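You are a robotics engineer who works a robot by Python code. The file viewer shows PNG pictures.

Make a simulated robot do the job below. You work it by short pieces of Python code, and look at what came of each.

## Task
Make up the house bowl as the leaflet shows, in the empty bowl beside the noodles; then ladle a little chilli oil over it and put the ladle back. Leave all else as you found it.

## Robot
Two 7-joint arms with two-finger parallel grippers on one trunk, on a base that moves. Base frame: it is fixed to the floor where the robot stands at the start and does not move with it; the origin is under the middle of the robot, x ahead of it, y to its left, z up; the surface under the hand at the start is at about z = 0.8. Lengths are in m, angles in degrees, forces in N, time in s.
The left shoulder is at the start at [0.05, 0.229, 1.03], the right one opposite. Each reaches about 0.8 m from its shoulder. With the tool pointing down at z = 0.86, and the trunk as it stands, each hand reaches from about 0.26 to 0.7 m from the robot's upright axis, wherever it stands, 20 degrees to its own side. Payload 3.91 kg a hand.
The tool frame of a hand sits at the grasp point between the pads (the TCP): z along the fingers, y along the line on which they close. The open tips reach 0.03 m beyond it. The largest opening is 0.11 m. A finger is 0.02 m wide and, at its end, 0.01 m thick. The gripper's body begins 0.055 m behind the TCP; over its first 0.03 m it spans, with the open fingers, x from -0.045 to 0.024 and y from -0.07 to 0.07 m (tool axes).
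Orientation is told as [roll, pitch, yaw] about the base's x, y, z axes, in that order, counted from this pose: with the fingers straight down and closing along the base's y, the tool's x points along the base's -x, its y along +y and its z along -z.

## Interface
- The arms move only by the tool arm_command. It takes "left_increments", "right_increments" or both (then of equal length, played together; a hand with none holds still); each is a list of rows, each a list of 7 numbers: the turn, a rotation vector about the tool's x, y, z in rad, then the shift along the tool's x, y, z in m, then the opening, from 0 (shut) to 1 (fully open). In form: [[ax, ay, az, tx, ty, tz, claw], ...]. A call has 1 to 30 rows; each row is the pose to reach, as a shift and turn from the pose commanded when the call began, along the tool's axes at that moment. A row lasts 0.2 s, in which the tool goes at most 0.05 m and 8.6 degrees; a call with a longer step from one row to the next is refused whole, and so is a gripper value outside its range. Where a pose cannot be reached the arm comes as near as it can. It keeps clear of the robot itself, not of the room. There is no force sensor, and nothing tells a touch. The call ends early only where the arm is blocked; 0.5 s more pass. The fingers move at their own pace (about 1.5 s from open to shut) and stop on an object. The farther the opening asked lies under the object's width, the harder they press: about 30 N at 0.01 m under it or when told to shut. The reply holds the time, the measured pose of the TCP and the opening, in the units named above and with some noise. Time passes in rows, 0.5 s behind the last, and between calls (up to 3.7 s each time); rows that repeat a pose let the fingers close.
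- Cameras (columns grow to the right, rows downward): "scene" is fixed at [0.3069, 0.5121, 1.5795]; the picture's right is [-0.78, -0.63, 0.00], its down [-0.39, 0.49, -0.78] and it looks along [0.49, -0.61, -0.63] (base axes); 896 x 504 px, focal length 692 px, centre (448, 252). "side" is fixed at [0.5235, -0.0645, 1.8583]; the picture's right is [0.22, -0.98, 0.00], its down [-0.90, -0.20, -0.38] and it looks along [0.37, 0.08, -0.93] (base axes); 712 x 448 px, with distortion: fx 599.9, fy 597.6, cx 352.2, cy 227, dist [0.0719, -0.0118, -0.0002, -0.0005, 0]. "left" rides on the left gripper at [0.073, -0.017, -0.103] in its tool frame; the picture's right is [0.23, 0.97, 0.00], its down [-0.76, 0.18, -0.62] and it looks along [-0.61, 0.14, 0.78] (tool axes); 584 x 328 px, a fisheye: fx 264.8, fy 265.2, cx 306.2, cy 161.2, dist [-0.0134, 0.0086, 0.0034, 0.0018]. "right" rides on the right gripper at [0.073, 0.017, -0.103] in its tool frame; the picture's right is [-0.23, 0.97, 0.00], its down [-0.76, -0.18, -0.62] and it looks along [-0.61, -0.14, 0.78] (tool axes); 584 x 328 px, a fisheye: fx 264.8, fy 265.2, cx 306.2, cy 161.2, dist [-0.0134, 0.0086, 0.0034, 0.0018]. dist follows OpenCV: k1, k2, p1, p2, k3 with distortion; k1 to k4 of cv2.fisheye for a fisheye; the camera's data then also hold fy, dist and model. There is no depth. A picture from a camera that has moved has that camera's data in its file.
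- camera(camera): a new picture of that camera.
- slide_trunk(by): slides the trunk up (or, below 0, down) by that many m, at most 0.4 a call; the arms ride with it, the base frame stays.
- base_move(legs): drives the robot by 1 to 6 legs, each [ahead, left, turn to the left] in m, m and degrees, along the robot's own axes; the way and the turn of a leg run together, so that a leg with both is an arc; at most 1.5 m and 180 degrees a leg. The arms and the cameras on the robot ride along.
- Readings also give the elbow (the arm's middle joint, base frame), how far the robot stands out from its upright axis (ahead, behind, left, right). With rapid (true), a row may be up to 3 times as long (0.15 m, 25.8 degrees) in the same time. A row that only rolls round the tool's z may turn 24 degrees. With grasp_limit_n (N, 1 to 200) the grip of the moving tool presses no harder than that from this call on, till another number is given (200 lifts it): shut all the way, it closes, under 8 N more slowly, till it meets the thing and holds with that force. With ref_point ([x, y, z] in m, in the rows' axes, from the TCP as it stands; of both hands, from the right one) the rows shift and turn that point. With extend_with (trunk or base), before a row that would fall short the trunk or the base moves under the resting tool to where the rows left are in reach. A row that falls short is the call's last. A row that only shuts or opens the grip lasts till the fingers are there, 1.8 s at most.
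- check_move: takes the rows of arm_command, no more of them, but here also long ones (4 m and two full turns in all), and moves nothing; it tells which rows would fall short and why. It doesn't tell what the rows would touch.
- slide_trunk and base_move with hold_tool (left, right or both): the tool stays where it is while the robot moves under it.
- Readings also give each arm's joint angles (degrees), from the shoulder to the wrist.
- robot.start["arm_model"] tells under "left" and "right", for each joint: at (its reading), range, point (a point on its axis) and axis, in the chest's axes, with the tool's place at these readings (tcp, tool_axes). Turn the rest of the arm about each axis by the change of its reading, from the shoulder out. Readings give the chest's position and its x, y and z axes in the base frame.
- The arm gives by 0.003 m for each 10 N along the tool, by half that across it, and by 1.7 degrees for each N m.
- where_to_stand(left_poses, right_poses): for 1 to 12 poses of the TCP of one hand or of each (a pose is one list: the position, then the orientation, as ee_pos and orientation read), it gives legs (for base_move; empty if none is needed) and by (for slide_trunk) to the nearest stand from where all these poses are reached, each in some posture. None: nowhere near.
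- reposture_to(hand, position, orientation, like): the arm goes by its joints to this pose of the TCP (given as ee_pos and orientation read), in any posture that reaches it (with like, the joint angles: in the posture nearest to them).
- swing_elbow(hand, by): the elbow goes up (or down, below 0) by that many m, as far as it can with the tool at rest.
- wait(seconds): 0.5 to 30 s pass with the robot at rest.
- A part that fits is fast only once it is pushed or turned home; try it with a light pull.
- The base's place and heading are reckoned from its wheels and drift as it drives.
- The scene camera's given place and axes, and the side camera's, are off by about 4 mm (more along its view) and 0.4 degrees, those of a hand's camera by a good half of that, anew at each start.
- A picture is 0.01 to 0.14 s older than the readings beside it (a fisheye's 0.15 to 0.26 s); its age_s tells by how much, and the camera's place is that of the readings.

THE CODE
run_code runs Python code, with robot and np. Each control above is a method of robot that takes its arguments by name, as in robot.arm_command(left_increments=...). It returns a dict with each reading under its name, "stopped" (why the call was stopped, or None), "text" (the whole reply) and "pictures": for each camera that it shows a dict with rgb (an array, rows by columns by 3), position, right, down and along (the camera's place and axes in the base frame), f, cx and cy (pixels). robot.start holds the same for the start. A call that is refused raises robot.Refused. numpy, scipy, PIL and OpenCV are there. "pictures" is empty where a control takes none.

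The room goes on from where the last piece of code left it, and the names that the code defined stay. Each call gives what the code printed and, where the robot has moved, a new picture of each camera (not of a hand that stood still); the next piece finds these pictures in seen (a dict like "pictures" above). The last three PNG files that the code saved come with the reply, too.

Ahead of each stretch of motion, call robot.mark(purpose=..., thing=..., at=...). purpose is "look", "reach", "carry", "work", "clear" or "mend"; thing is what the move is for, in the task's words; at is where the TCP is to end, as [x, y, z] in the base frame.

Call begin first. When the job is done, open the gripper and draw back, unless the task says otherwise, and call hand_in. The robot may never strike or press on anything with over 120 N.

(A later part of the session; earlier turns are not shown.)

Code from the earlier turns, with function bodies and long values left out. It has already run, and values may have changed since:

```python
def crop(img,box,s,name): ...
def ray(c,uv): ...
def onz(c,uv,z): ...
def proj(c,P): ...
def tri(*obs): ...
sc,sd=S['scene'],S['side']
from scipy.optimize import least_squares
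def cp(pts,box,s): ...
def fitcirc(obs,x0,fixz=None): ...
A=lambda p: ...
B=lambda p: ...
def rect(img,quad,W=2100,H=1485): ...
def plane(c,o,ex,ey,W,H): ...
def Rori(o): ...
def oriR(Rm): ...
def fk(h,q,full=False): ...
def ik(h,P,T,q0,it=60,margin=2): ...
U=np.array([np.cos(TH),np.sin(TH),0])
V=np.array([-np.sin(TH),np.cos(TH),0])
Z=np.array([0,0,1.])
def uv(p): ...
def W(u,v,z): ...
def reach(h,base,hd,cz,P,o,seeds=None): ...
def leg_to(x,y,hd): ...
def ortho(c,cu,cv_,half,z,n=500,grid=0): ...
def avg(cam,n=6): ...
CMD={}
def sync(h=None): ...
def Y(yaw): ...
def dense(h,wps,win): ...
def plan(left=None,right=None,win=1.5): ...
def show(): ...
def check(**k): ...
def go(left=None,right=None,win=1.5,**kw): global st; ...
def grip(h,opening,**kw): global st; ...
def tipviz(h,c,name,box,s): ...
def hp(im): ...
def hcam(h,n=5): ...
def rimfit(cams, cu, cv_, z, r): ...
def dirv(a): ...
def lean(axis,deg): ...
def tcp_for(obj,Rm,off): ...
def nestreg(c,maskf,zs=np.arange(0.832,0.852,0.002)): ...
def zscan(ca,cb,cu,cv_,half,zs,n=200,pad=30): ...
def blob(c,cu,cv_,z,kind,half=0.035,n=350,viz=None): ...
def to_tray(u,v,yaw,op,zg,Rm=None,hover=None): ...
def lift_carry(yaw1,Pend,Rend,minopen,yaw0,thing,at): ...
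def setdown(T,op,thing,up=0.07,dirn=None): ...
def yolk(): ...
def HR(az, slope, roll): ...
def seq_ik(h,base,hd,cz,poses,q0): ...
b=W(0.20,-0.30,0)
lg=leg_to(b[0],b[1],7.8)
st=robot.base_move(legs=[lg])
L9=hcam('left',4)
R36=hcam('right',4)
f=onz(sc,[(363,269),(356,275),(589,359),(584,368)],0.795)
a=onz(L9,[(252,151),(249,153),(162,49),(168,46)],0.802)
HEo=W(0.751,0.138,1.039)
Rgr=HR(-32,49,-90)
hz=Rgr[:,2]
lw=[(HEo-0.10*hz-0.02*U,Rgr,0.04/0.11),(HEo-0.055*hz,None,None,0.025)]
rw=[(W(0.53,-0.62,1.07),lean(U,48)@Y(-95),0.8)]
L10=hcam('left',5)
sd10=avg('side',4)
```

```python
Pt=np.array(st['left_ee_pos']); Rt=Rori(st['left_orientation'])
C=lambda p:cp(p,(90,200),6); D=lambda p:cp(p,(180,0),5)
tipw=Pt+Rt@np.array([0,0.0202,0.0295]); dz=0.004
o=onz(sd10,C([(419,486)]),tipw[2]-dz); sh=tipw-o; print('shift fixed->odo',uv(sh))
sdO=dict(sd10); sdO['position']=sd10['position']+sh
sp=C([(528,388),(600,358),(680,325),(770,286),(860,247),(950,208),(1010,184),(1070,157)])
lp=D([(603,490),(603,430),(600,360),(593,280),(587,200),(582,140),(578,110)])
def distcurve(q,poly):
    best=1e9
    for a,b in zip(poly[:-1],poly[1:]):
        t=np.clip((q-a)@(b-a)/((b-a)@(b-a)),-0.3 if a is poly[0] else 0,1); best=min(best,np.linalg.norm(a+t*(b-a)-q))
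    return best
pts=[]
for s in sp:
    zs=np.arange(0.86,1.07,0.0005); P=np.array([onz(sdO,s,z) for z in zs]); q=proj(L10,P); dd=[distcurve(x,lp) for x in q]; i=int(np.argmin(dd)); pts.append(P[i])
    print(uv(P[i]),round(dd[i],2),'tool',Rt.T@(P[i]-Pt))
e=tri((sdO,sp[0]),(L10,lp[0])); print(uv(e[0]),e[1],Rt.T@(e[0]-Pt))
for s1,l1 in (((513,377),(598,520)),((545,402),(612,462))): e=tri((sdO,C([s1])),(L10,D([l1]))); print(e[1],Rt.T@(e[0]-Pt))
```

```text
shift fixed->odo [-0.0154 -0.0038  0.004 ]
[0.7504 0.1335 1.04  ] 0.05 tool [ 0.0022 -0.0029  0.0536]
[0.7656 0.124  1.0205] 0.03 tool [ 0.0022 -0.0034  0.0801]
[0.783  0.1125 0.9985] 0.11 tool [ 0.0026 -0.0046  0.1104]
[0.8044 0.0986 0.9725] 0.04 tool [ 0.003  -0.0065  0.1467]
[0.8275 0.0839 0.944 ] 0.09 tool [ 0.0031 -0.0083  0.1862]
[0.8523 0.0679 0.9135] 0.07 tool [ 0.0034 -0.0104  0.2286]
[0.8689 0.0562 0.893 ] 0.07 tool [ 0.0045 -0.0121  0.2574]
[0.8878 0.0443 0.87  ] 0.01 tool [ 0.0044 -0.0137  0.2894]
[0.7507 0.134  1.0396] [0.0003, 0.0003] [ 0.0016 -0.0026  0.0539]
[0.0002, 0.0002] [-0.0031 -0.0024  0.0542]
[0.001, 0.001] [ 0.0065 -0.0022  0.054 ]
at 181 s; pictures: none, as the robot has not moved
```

```python
Rgr=HR(-31.7,47.4,-90)
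PG=CMD['left'][0]+CMD['left'][1]@np.array([0.0018,-0.0035,0.084])
print(uv(PG))
go(left=[(PG-0.05*Rgr[:,2],Rgr,0.03/0.11,0.025),(PG,None,0.024/0.11,0.018)],grasp_limit_n=200)
L11=hcam('left',3); sd11=avg('side',3)
crop(L11['rgb'],(180,0,440,200),4,'a.png'); crop(sd11['rgb'],(110,200,300,330),6,'b.png')
```

```text
[0.7684 0.125  1.0194]
left uvz [0.7658 0.1248 1.0191] ori [-42.9, -0.1, 65.9] open 0.0235 err [-2.5 -0.5 -0.3] q [87.1, 71.6, -100.7, 78.8, 118.4, -39.6, 49.9] elbow [0.366 0.207 1.226]
right uvz [ 0.5311 -0.6197  1.0691] ori [-5.3, 47.9, -89.5] open 0.0884 err [ 1.1  0.4 -0.9] q [62.2, 95.0, -71.8, 115.3, -43.4, 67.8, -78.2] elbow [ 0.249 -0.849  1.244]
t 182.7 stopped None chest [0.2391, -0.2808, 1.236]
at 183 s; pictures: scene, left, side, a.png, b.png
```

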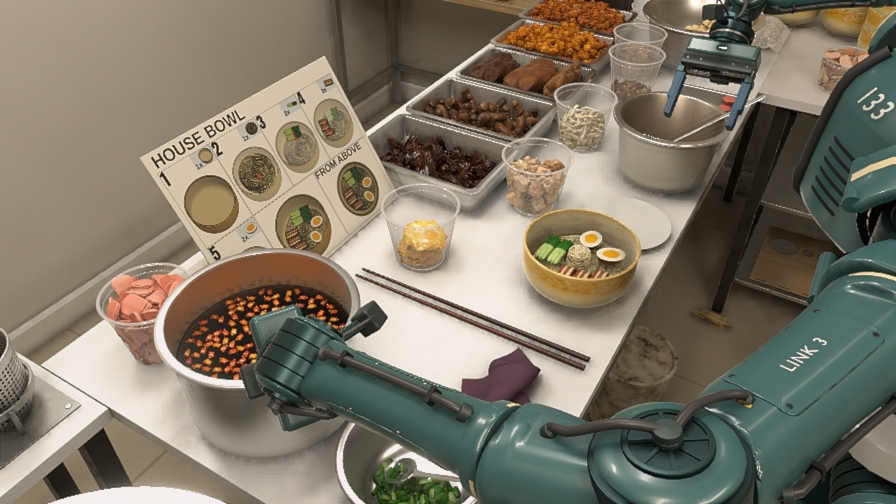

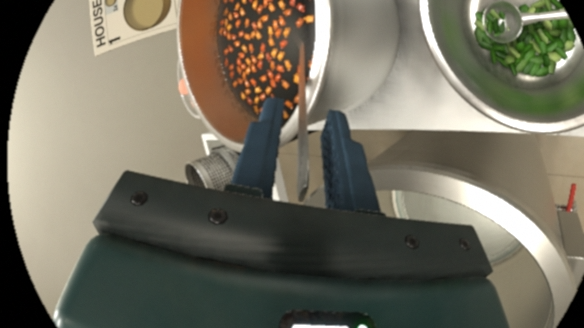

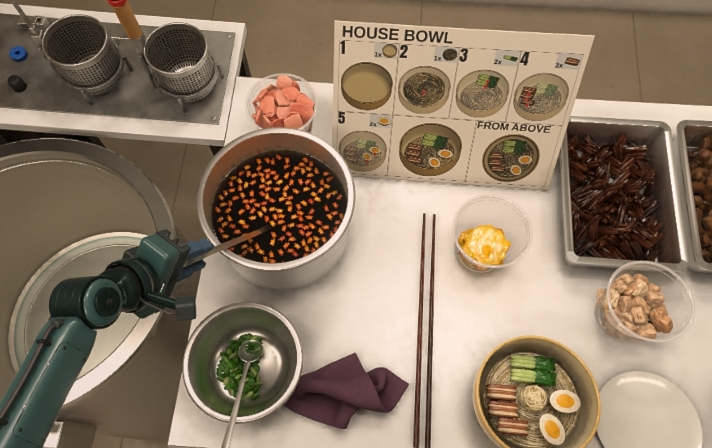

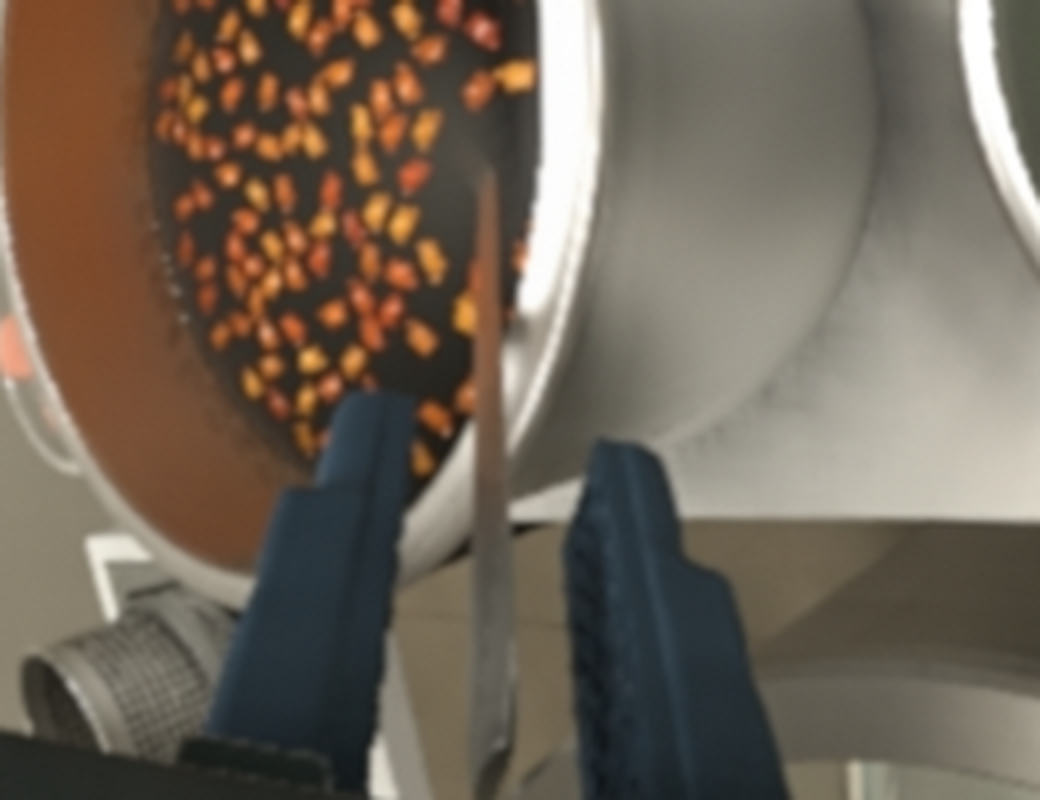

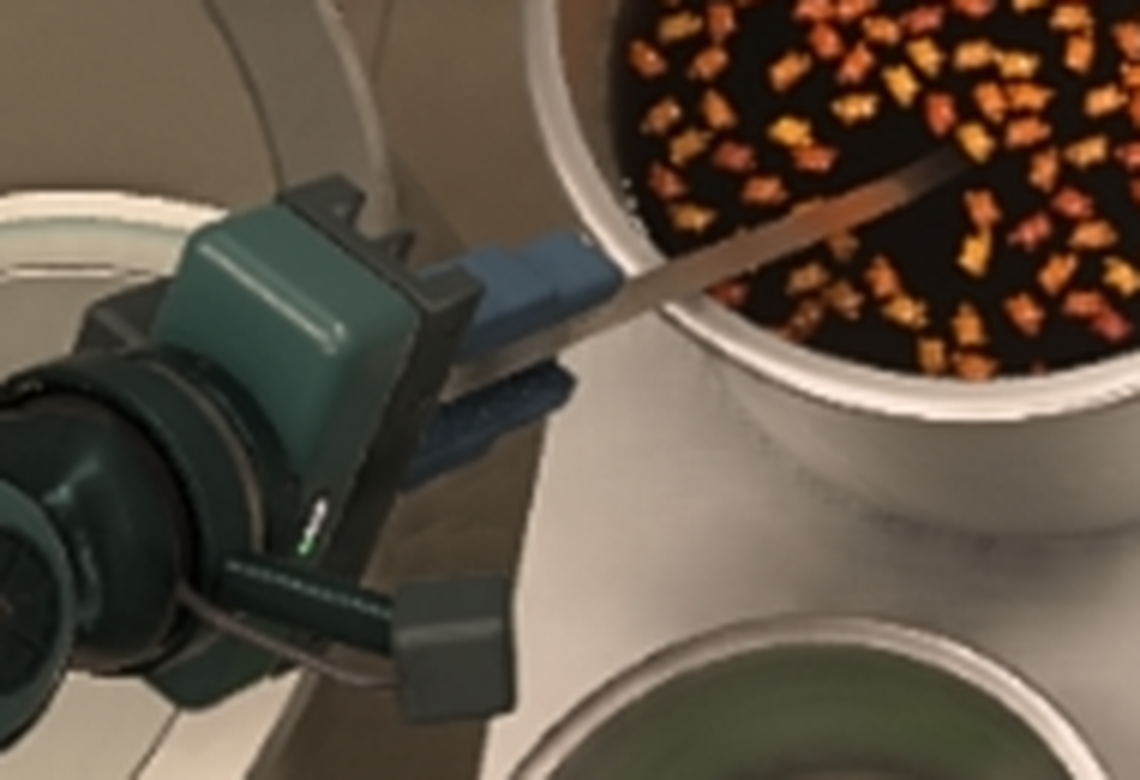

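```python
grip('left',0.0)
PG=CMD['left'][0].copy()
robot.mark(purpose='work',thing='ladle of chilli oil',at=[float(x) for x in PG+0.115*Z])
go(left=[(PG+0.02*Z,None,None,0.008),(PG+0.115*Z,None,None,0.014)],win=2.5)
L12=hcam('left',3); sd12=avg('side',3); sc12=avg('scene',3)
crop(L12['rgb'],(200,0,400,140),6,'a.png'); crop(sd12['rgb'],(170,130,370,290),6,'b.png'); crop(sc12['rgb'],(150,220,400,420),5,'c.png')
```

```text
left uvz [0.7674 0.1241 1.0195] ori [-43.9, -0.1, 65.9] open 0.0028 err [-0.8 -1.   0.1] q [86.5, 71.9, -100.2, 79.0, 119.3, -38.7, 48.9] elbow [0.365 0.207 1.225]
right uvz [ 0.531  -0.6197  1.069 ] ori [-5.3, 47.9, -89.5] open 0.0884 err [ 1.   0.4 -1. ] q [62.2, 94.9, -71.8, 115.3, -43.4, 67.8, -78.2] elbow [ 0.249 -0.849  1.244]
t 183.5 stopped None chest [0.2389, -0.2808, 1.236]
left uvz [0.7674 0.1257 1.1328] ori [-42.9, -0.2, 66.5] open 0.0027 err [-1.1  0.6 -1.6] q [98.3, 73.1, -94.2, 80.4, 111.6, -55.3, 60.1] elbow [0.355 0.21  1.253]
right uvz [ 0.5312 -0.6197  1.069 ] ori [-5.3, 47.9, -89.5] open 0.0884 err [ 1.2  0.4 -1. ] q [62.2, 94.9, -71.8, 115.3, -43.4, 67.9, -78.2] elbow [ 0.249 -0.849  1.244]
t 186.5 stopped None chest [0.2392, -0.2807, 1.236]
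at 188 s; pictures: scene, left, side, a.png, b.png, c.png
```

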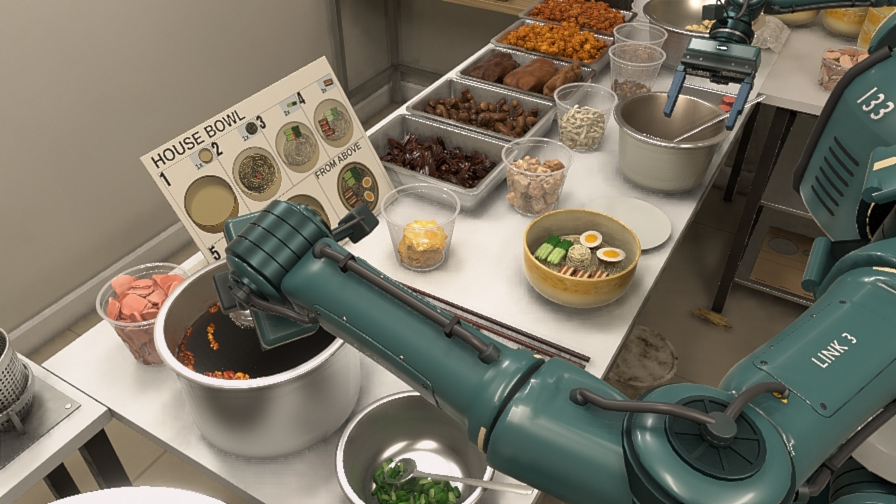

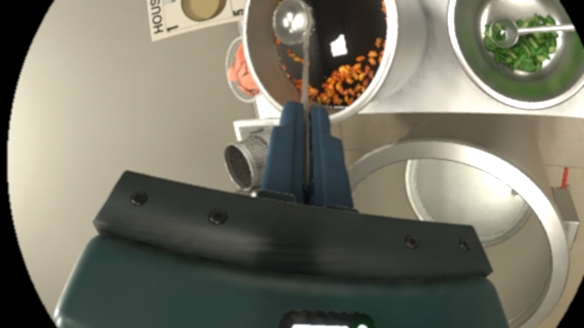

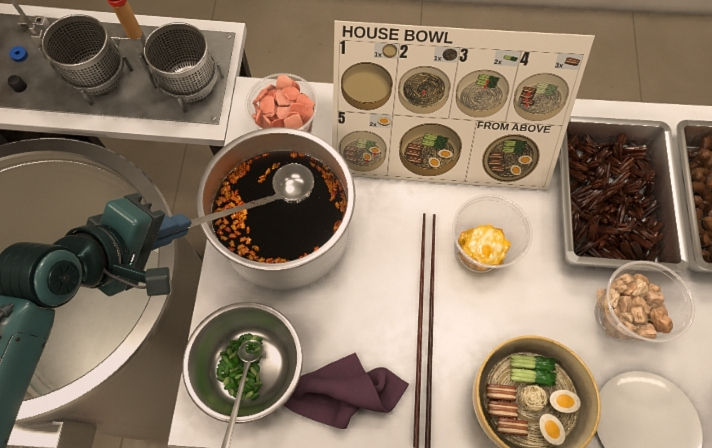

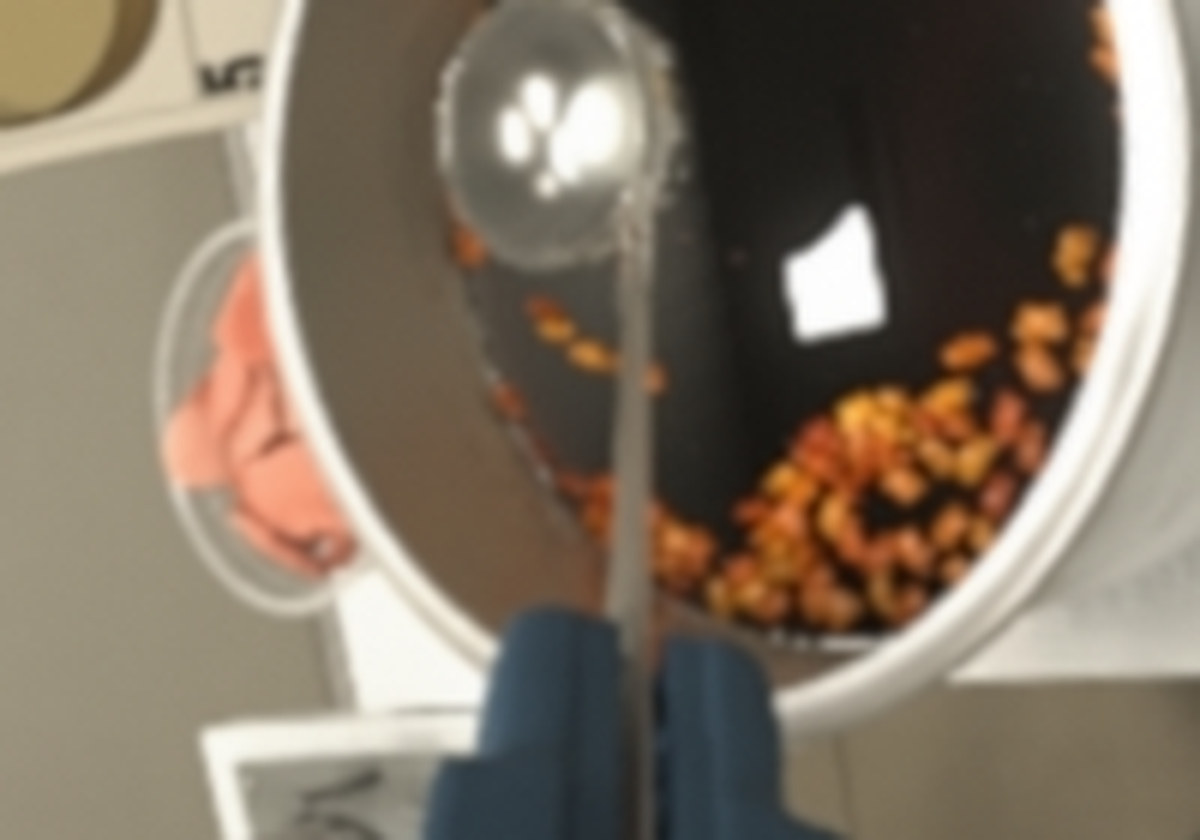

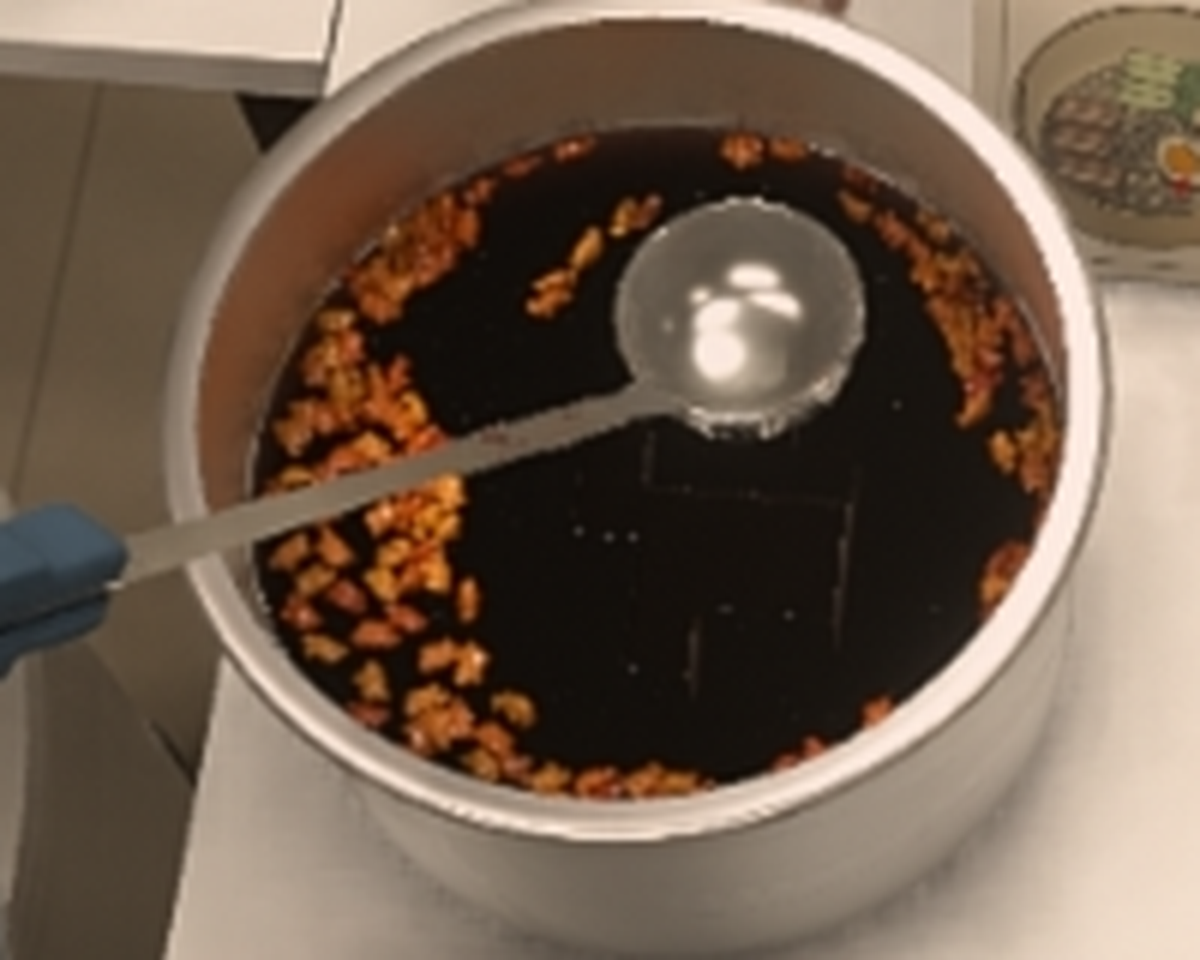

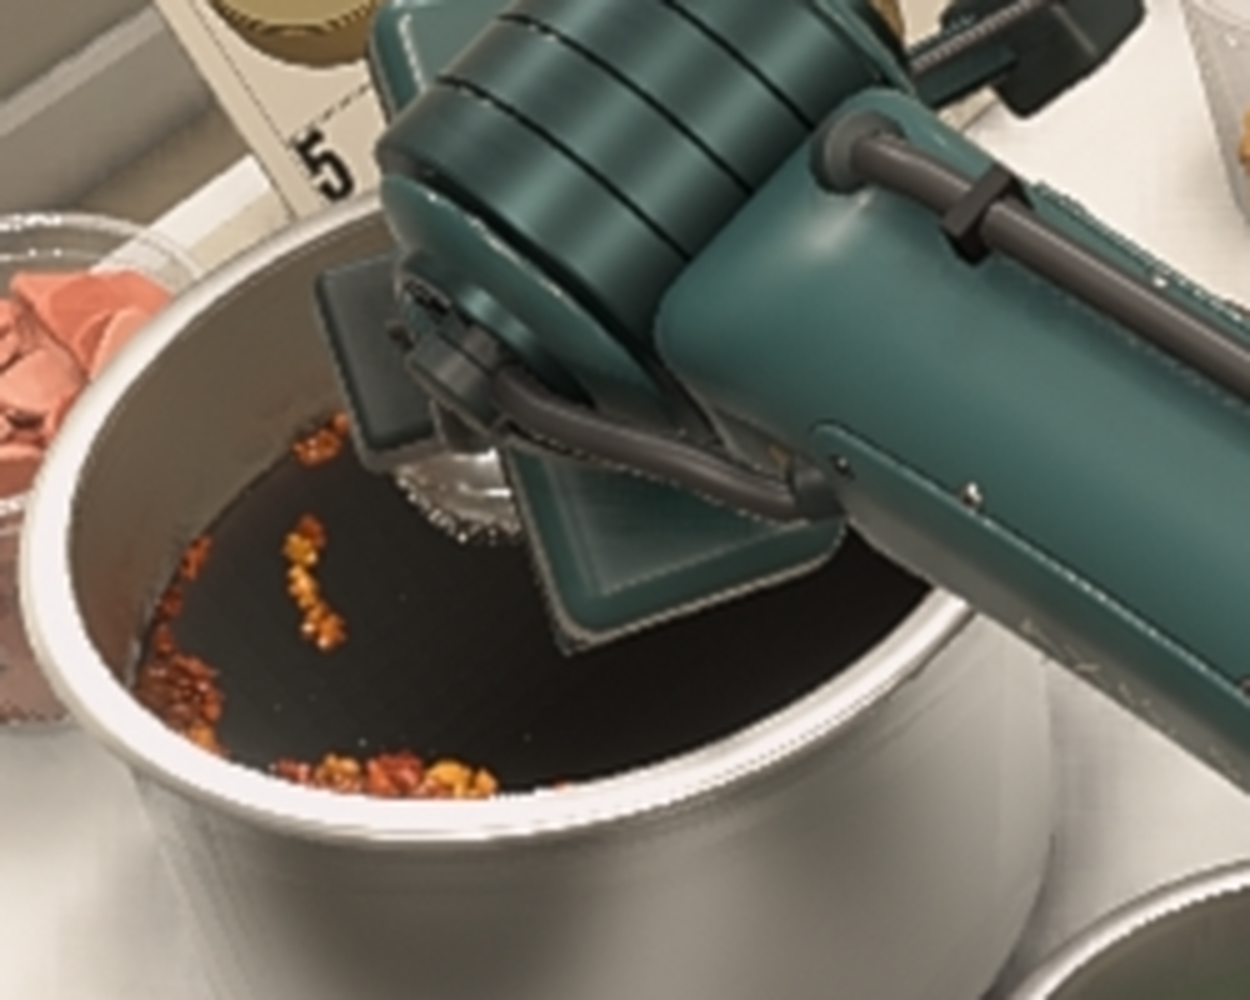

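```python
L13=hcam('left',4); sd13=avg('side',5)
crop(L13['rgb'],(255,0,335,70),14,'a.png'); crop(sd13['rgb'],(260,152,325,215),16,'b.png')
```

```text
at 188 s; pictures: a.png, b.png
```

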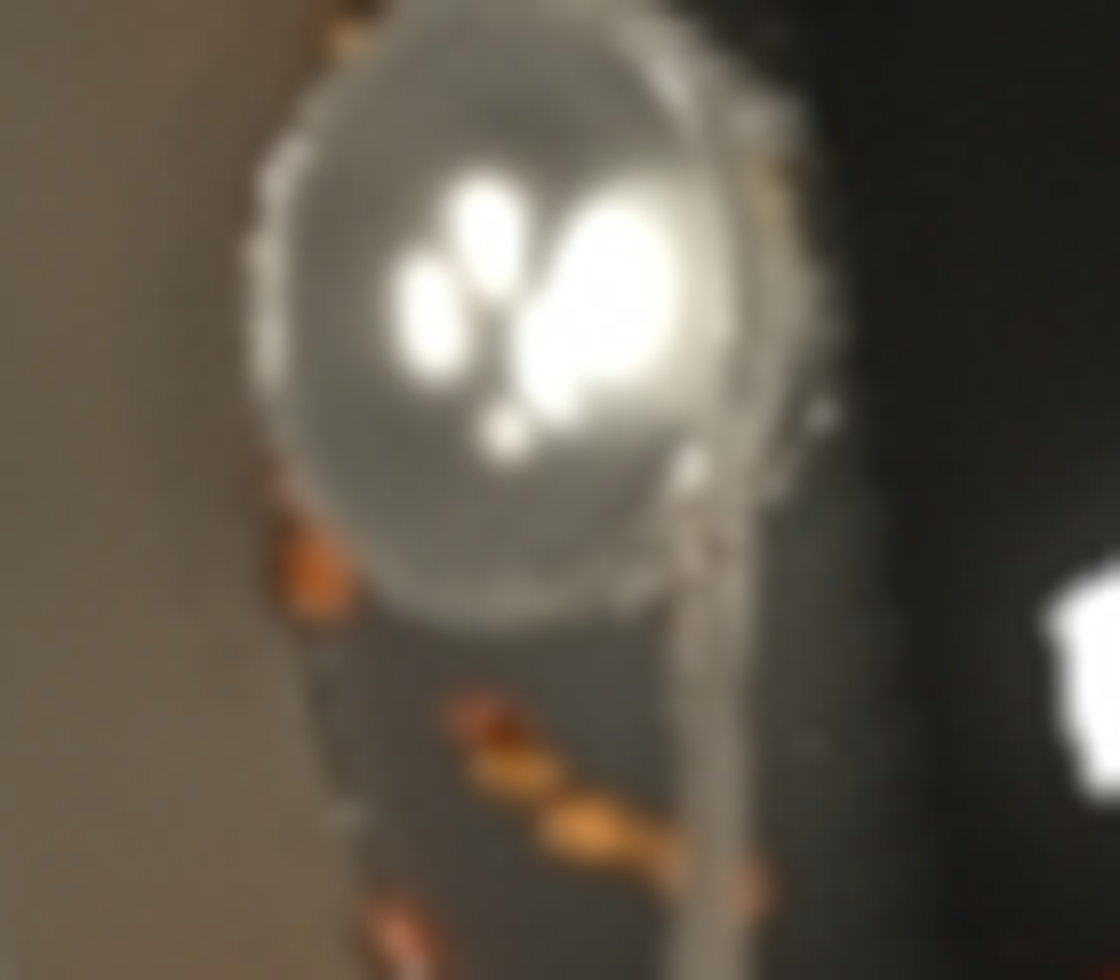

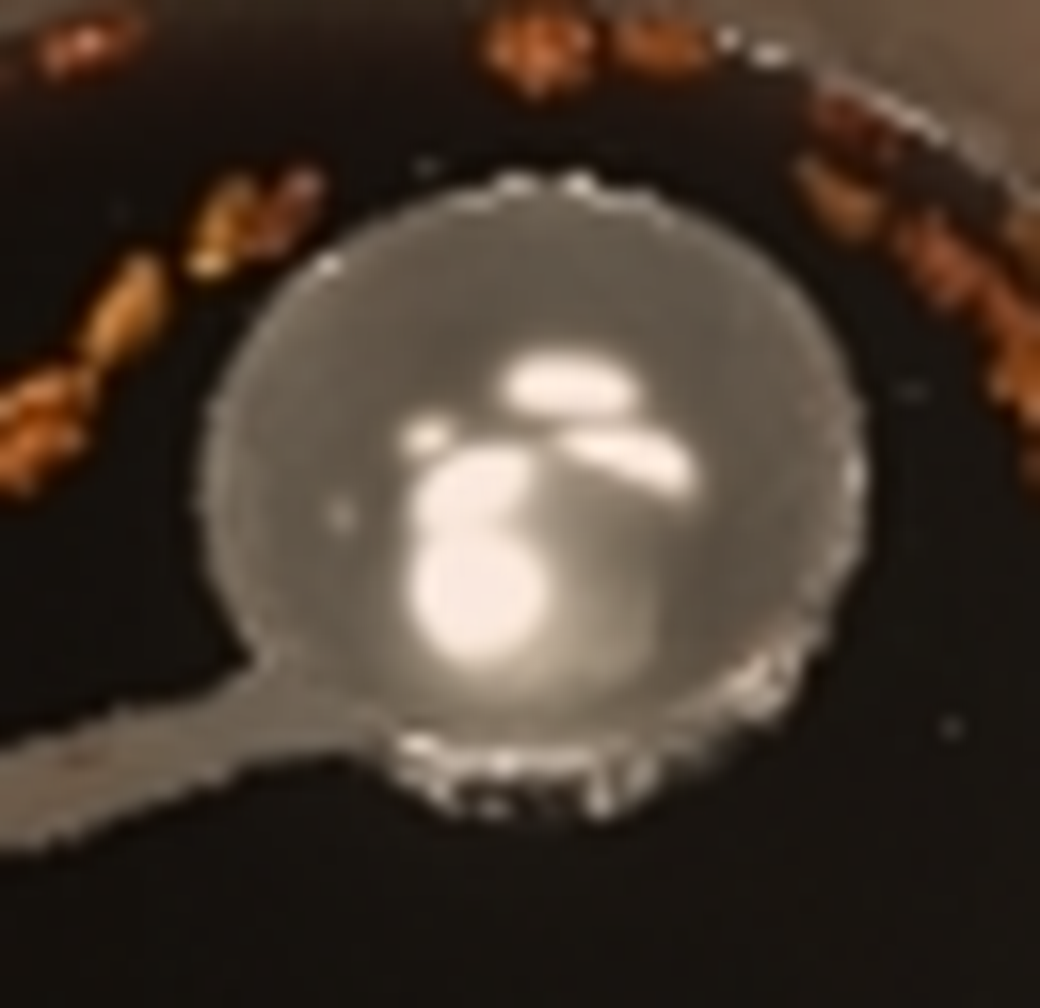

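```python
sdO=dict(sd13); sdO['position']=sd13['position']+sh
rs=cp([(560,182),(400,220),(280,310),(205,470),(225,600),(400,738),(520,762),(680,720),(810,630),(862,480),(830,340),(700,225)],(260,152),16)
rl=cp([(265,300),(290,150),(380,30),(290,480),(370,580),(500,612),(620,575),(740,400),(748,250),(700,90),(640,15)],(255,0),14)
def fitrim(obs,x0):
    def res(x):
        c0=x[:3]; n=x[3]*U+x[4]*V+Z; n=n/np.linalg.norm(n); out=[]
        for c,p in obs:
            d=ray(c,p); t=((c0-c['position'])@n)/(d@n); P=c['position']+d*t[:,None]; out+=list(np.linalg.norm(P-c0,axis=1)-x[5])
        return out
    r=least_squares(res,x0); x=r.x; n=x[3]*U+x[4]*V+Z; return x[:3],n/np.linalg.norm(n),x[5],np.abs(r.fun).max()
cc,nn,rr,er=fitrim([(sdO,rs),(L13,rl)],np.r_[W(0.96,-0.01,0.94),0,0,0.033])
print(uv(cc),uv(nn),rr,er,'tilt',np.degrees(np.arccos(nn[2])))
Pt=np.array(st['left_ee_pos']); Rt=Rori(st['left_orientation']); print('tool',Rt.T@(cc-Pt),Rt.T@nn)
print('neck',uv(tri((sdO,cp([(320,705)],(260,152),16)),(L13,cp([(705,520)],(255,0),14)))[0]))
F=lambda p:cp(p,(170,130),6)
ps=F([(660,125),(500,150),(350,250),(265,420),(255,560),(850,155),(1000,290)])
for z in (0.885,0.892,0.90): P=onz(sdO,ps,z); print(z,np.hypot(P@U-0.912,P@V-0.022).round(4))
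```

```text
[0.9472 0.0005 0.938 ] [-0.02    0.0082  0.9998] 0.034782452160698335 0.0013261322205557757 tilt 1.239844693240005
tool [ 0.0142 -0.0276  0.2916] [-0.0001 -0.6649 -0.7469]
neck [0.9271 0.0258 0.9281]
0.885 [0.1232 0.1274 0.1277 0.123  0.1221 0.1234 0.1175]
0.892 [0.1192 0.1233 0.1242 0.1207 0.121  0.1201 0.1157]
0.9 [0.1146 0.1187 0.1202 0.1181 0.1198 0.1163 0.1138]
at 188 s; pictures: none, as the robot has not moved
```

```python
CUP=np.array([0.0142,-0.0276,0.2916]); NRM=np.array([0,-0.6649,-0.7469])
def cup_pose(c,az,slope,roll=0):
    Rm=HR(az,slope,-90+roll); return np.array(c)-Rm@CUP,Rm
def cup_now():
    Pt=np.array(st['left_ee_pos']); Rt=Rori(st['left_orientation']); n=Rt@NRM; print('cup',uv(Pt+Rt@CUP),'tilt',np.degrees(np.arccos(n[2])).round(1),uv(n))
cup_now(); print(uv(CMD['left'][0]+CMD['left'][1]@CUP), uv(HR(-31.7,48.3,-90)@NRM))
P1,Q1=cup_pose(W(0.942,0.004,0.905),-31.7,60); P2,Q2=cup_pose(W(0.938,0.006,0.872),-31.7,58)
robot.mark(purpose='work',thing='ladle of chilli oil',at=[float(x) for x in P2])
go(left=[(P1,Q1,None,0.012,3),(P2,Q2,None,0.008,3)],win=2)
cup_now()
L14=robot.camera(camera='left')['pictures']['left']; sd14=robot.camera(camera='side')['pictures']['side']
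crop(L14['rgb'],(200,0,400,140),5,'a.png'); crop(sd14['rgb'],(170,130,370,290),5,'b.png')
```

```text
cup [0.9472 0.0005 0.9379] tilt 1.3 [-0.0201  0.0081  0.9997]
[ 0.9462 -0.0015  0.9384] [-0.0004  0.0002  1.    ]
left uvz [0.7936 0.1131 1.1055] ori [-31.9, 0.1, 66.0] open 0.0028 err [-0.7  1.5  0.8] q [100.9, 62.1, -100.5, 70.2, 109.4, -62.1, 62.2] elbow [0.408 0.184 1.264]
right uvz [ 0.5311 -0.6195  1.0693] ori [-5.3, 47.9, -89.5] open 0.0884 err [ 1.1  0.6 -0.7] q [62.5, 95.1, -71.4, 115.4, -43.3, 68.3, -77.7] elbow [ 0.248 -0.851  1.243]
t 191.0 stopped None chest [0.2412, -0.2794, 1.2325]
cup [0.9368 0.0072 0.8725] tilt 9.8 [ 0.1452 -0.088   0.9855]
at 192 s; pictures: scene, left, side, a.png, b.png
```

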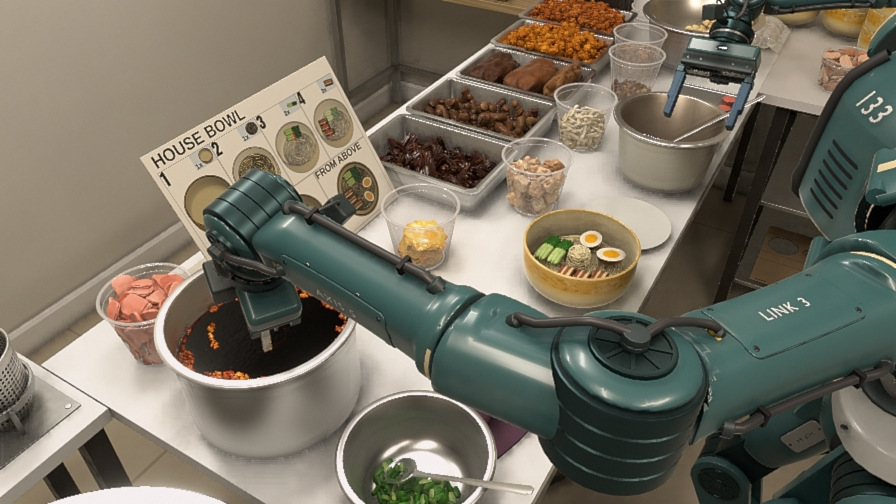

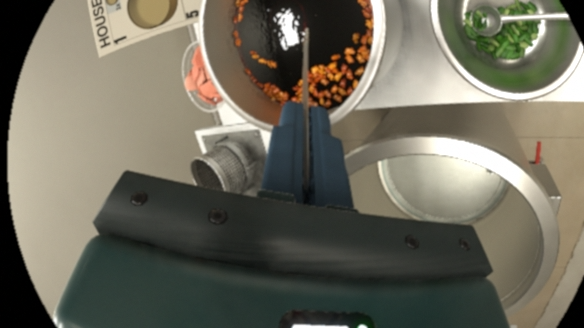

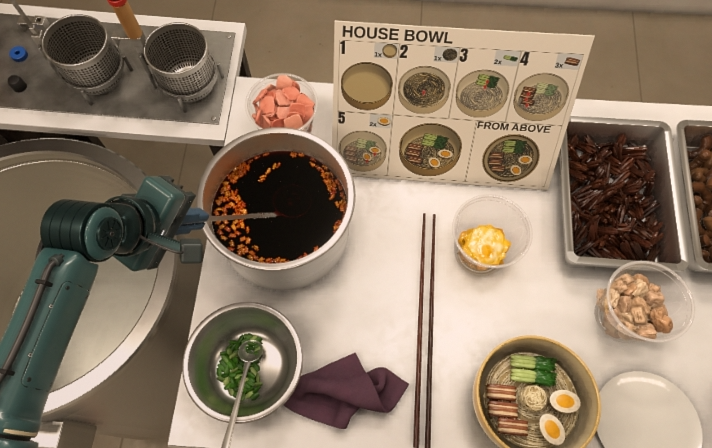

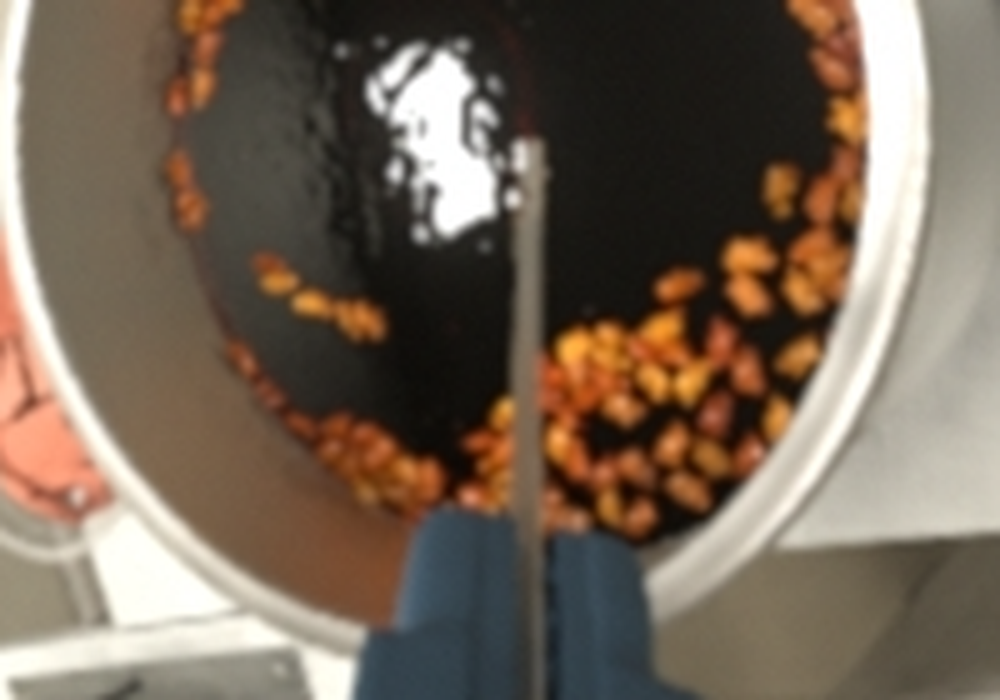

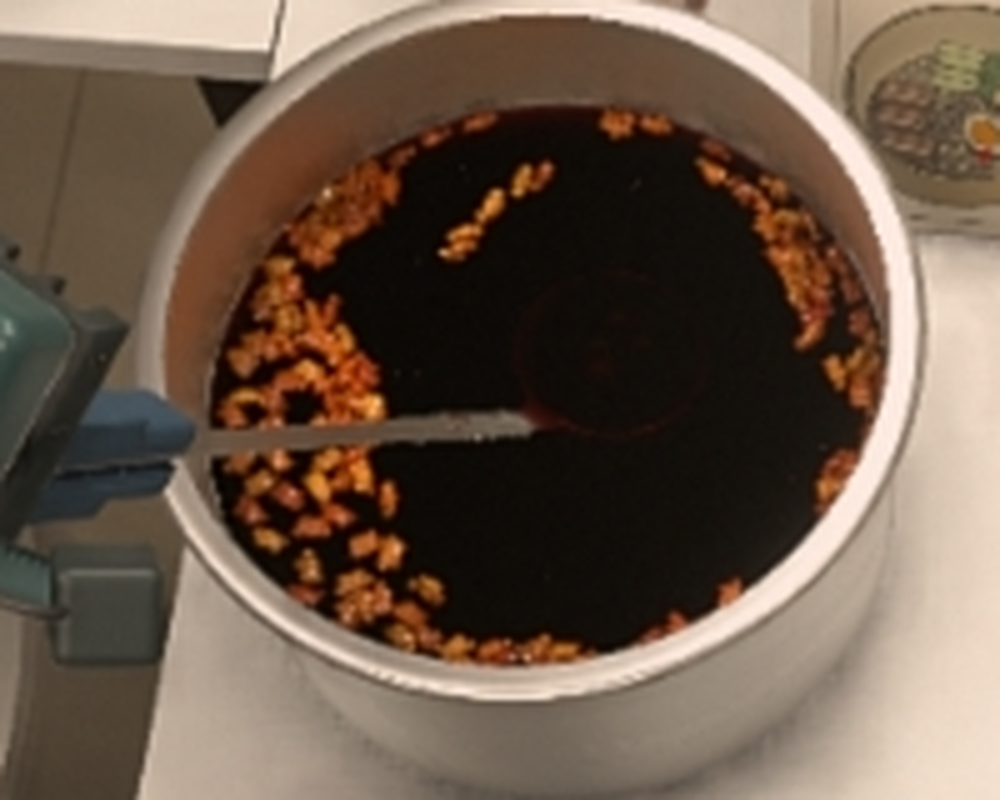

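```python
P1,Q1=cup_pose(W(0.936,0.007,0.915),-31.7,58); P2,Q2=cup_pose(W(0.932,0.009,0.94),-31.7,48.8)
go(left=[(P1,Q1,None,0.006,3),(P2,Q2,None,0.008,2.2)],win=2)
cup_now()
L14=robot.camera(camera='left')['pictures']['left']; sd14=robot.camera(camera='side')['pictures']['side']
crop(L14['rgb'],(200,0,400,140),5,'a.png'); crop(sd14['rgb'],(170,130,370,290),5,'b.png')
```

```text
left uvz [0.7569 0.1325 1.1421] ori [-41.2, -0.1, 66.2] open 0.0027 err [-1.4 -0.6  0.9] q [101.8, 74.0, -95.8, 80.7, 111.4, -59.0, 60.5] elbow [0.354 0.212 1.252]
right uvz [ 0.5312 -0.6195  1.0693] ori [-5.3, 47.9, -89.5] open 0.0884 err [ 1.2  0.6 -0.7] q [62.5, 95.1, -71.4, 115.4, -43.3, 68.3, -77.7] elbow [ 0.248 -0.851  1.243]
t 199.3 stopped None chest [0.2412, -0.2793, 1.2325]
cup [0.9309 0.0092 0.9409] tilt 0.6 [ 0.0062 -0.0058  0.9999]
at 199 s; pictures: scene, left, side, a.png, b.png
```

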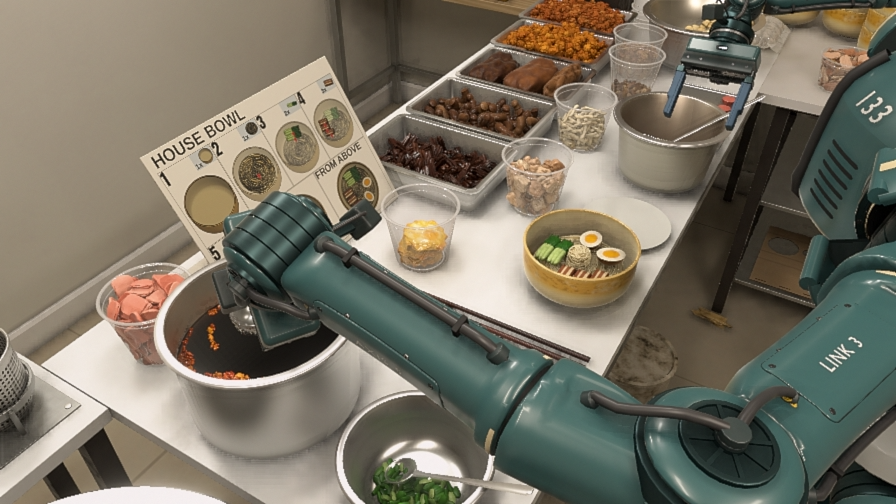

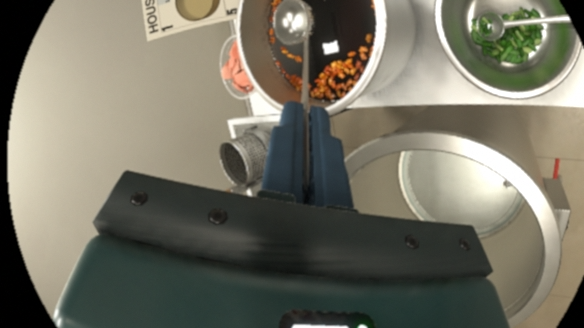

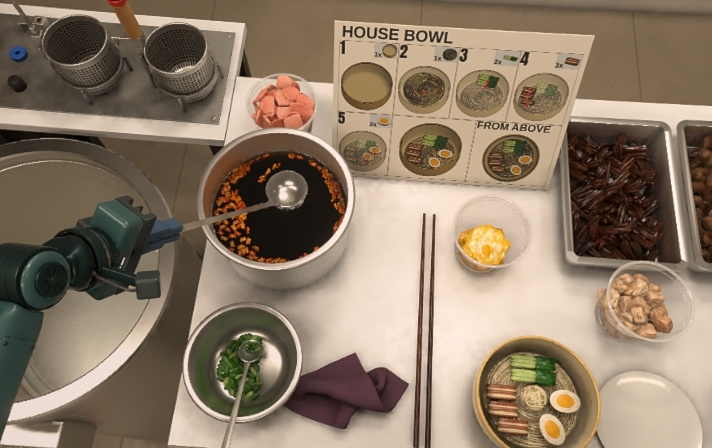

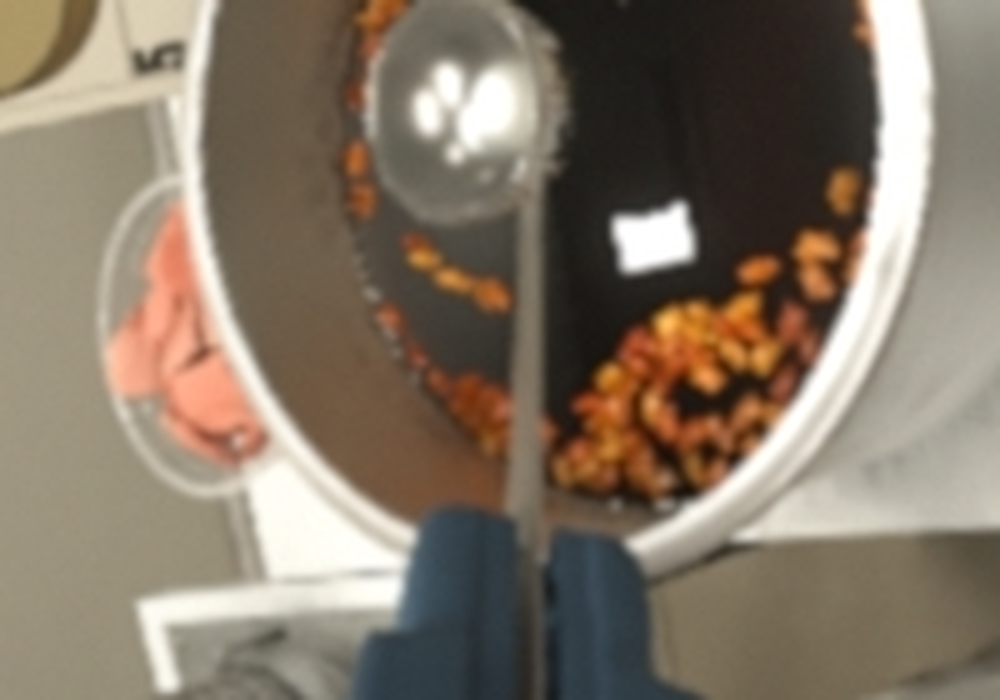

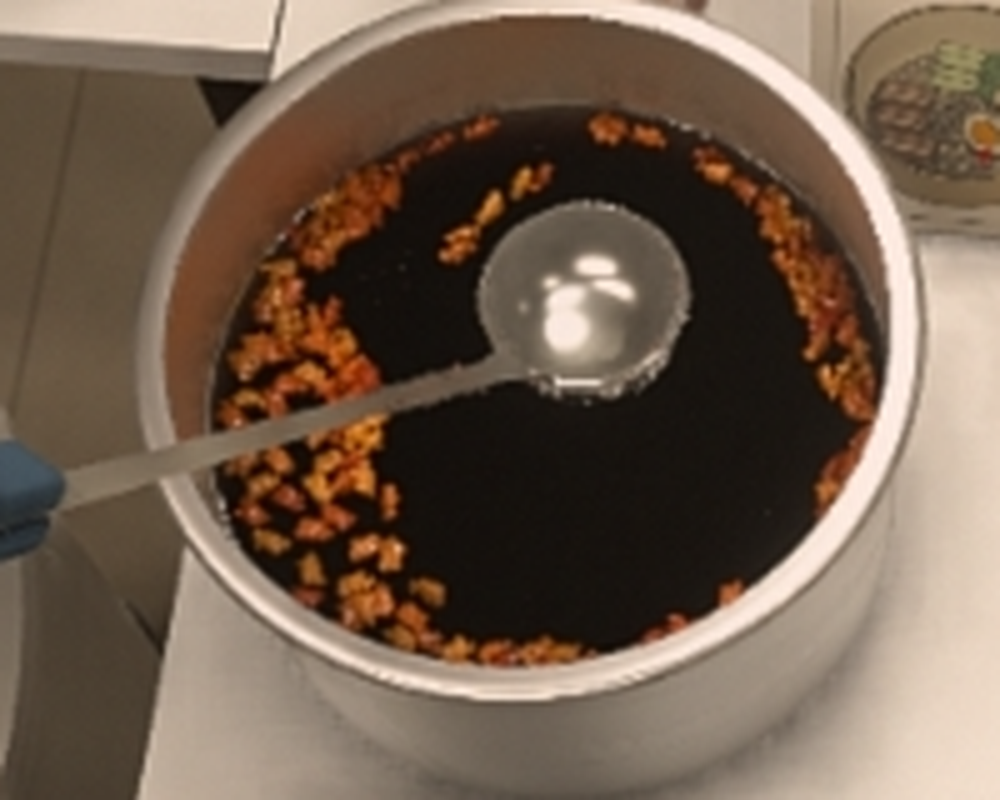

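```python
P2,Q2=cup_pose(W(0.915,0.005,1.005),-36,48.6)
go(left=[(P2,Q2,None,0.012,2.2)],win=3)
cup_now()
L15=hcam('left',3); sd15=avg('side',3); sc15=avg('scene',3); R37=hcam('right',2)
crop(L15['rgb'],(245,0,345,70),11,'a.png'); q=proj(sd,W(0.93,0.009,1.0)).round().astype(int); crop(sd15['rgb'],(q[0]-45,q[1]-40,q[0]+45,q[1]+40),12,'b.png')
q=proj(sc,W(0.93,0.009,1.0)).round().astype(int); crop(sc15['rgb'],(q[0]-100,q[1]-80,q[0]+100,q[1]+100),6,'c.png')
```

```text
left uvz [0.7473 0.1426 1.2033] ori [-41.6, -0.2, 62.0] open 0.0027 err [-3.4  0.1 -2.2] q [106.6, 72.4, -90.7, 75.0, 113.5, -70.8, 56.0] elbow [0.357 0.209 1.266]
right uvz [ 0.5312 -0.6195  1.0693] ori [-5.3, 47.9, -89.5] open 0.0884 err [ 1.2  0.6 -0.7] q [62.5, 95.1, -71.4, 115.4, -43.3, 68.3, -77.7] elbow [ 0.248 -0.851  1.243]
t 201.4 stopped None chest [0.2413, -0.2793, 1.2325]
cup [0.9131 0.0063 1.0035] tilt 0.5 [-0.001  -0.0036  1.    ]
at 201 s; pictures: scene, left, side, a.png, b.png, c.png
```

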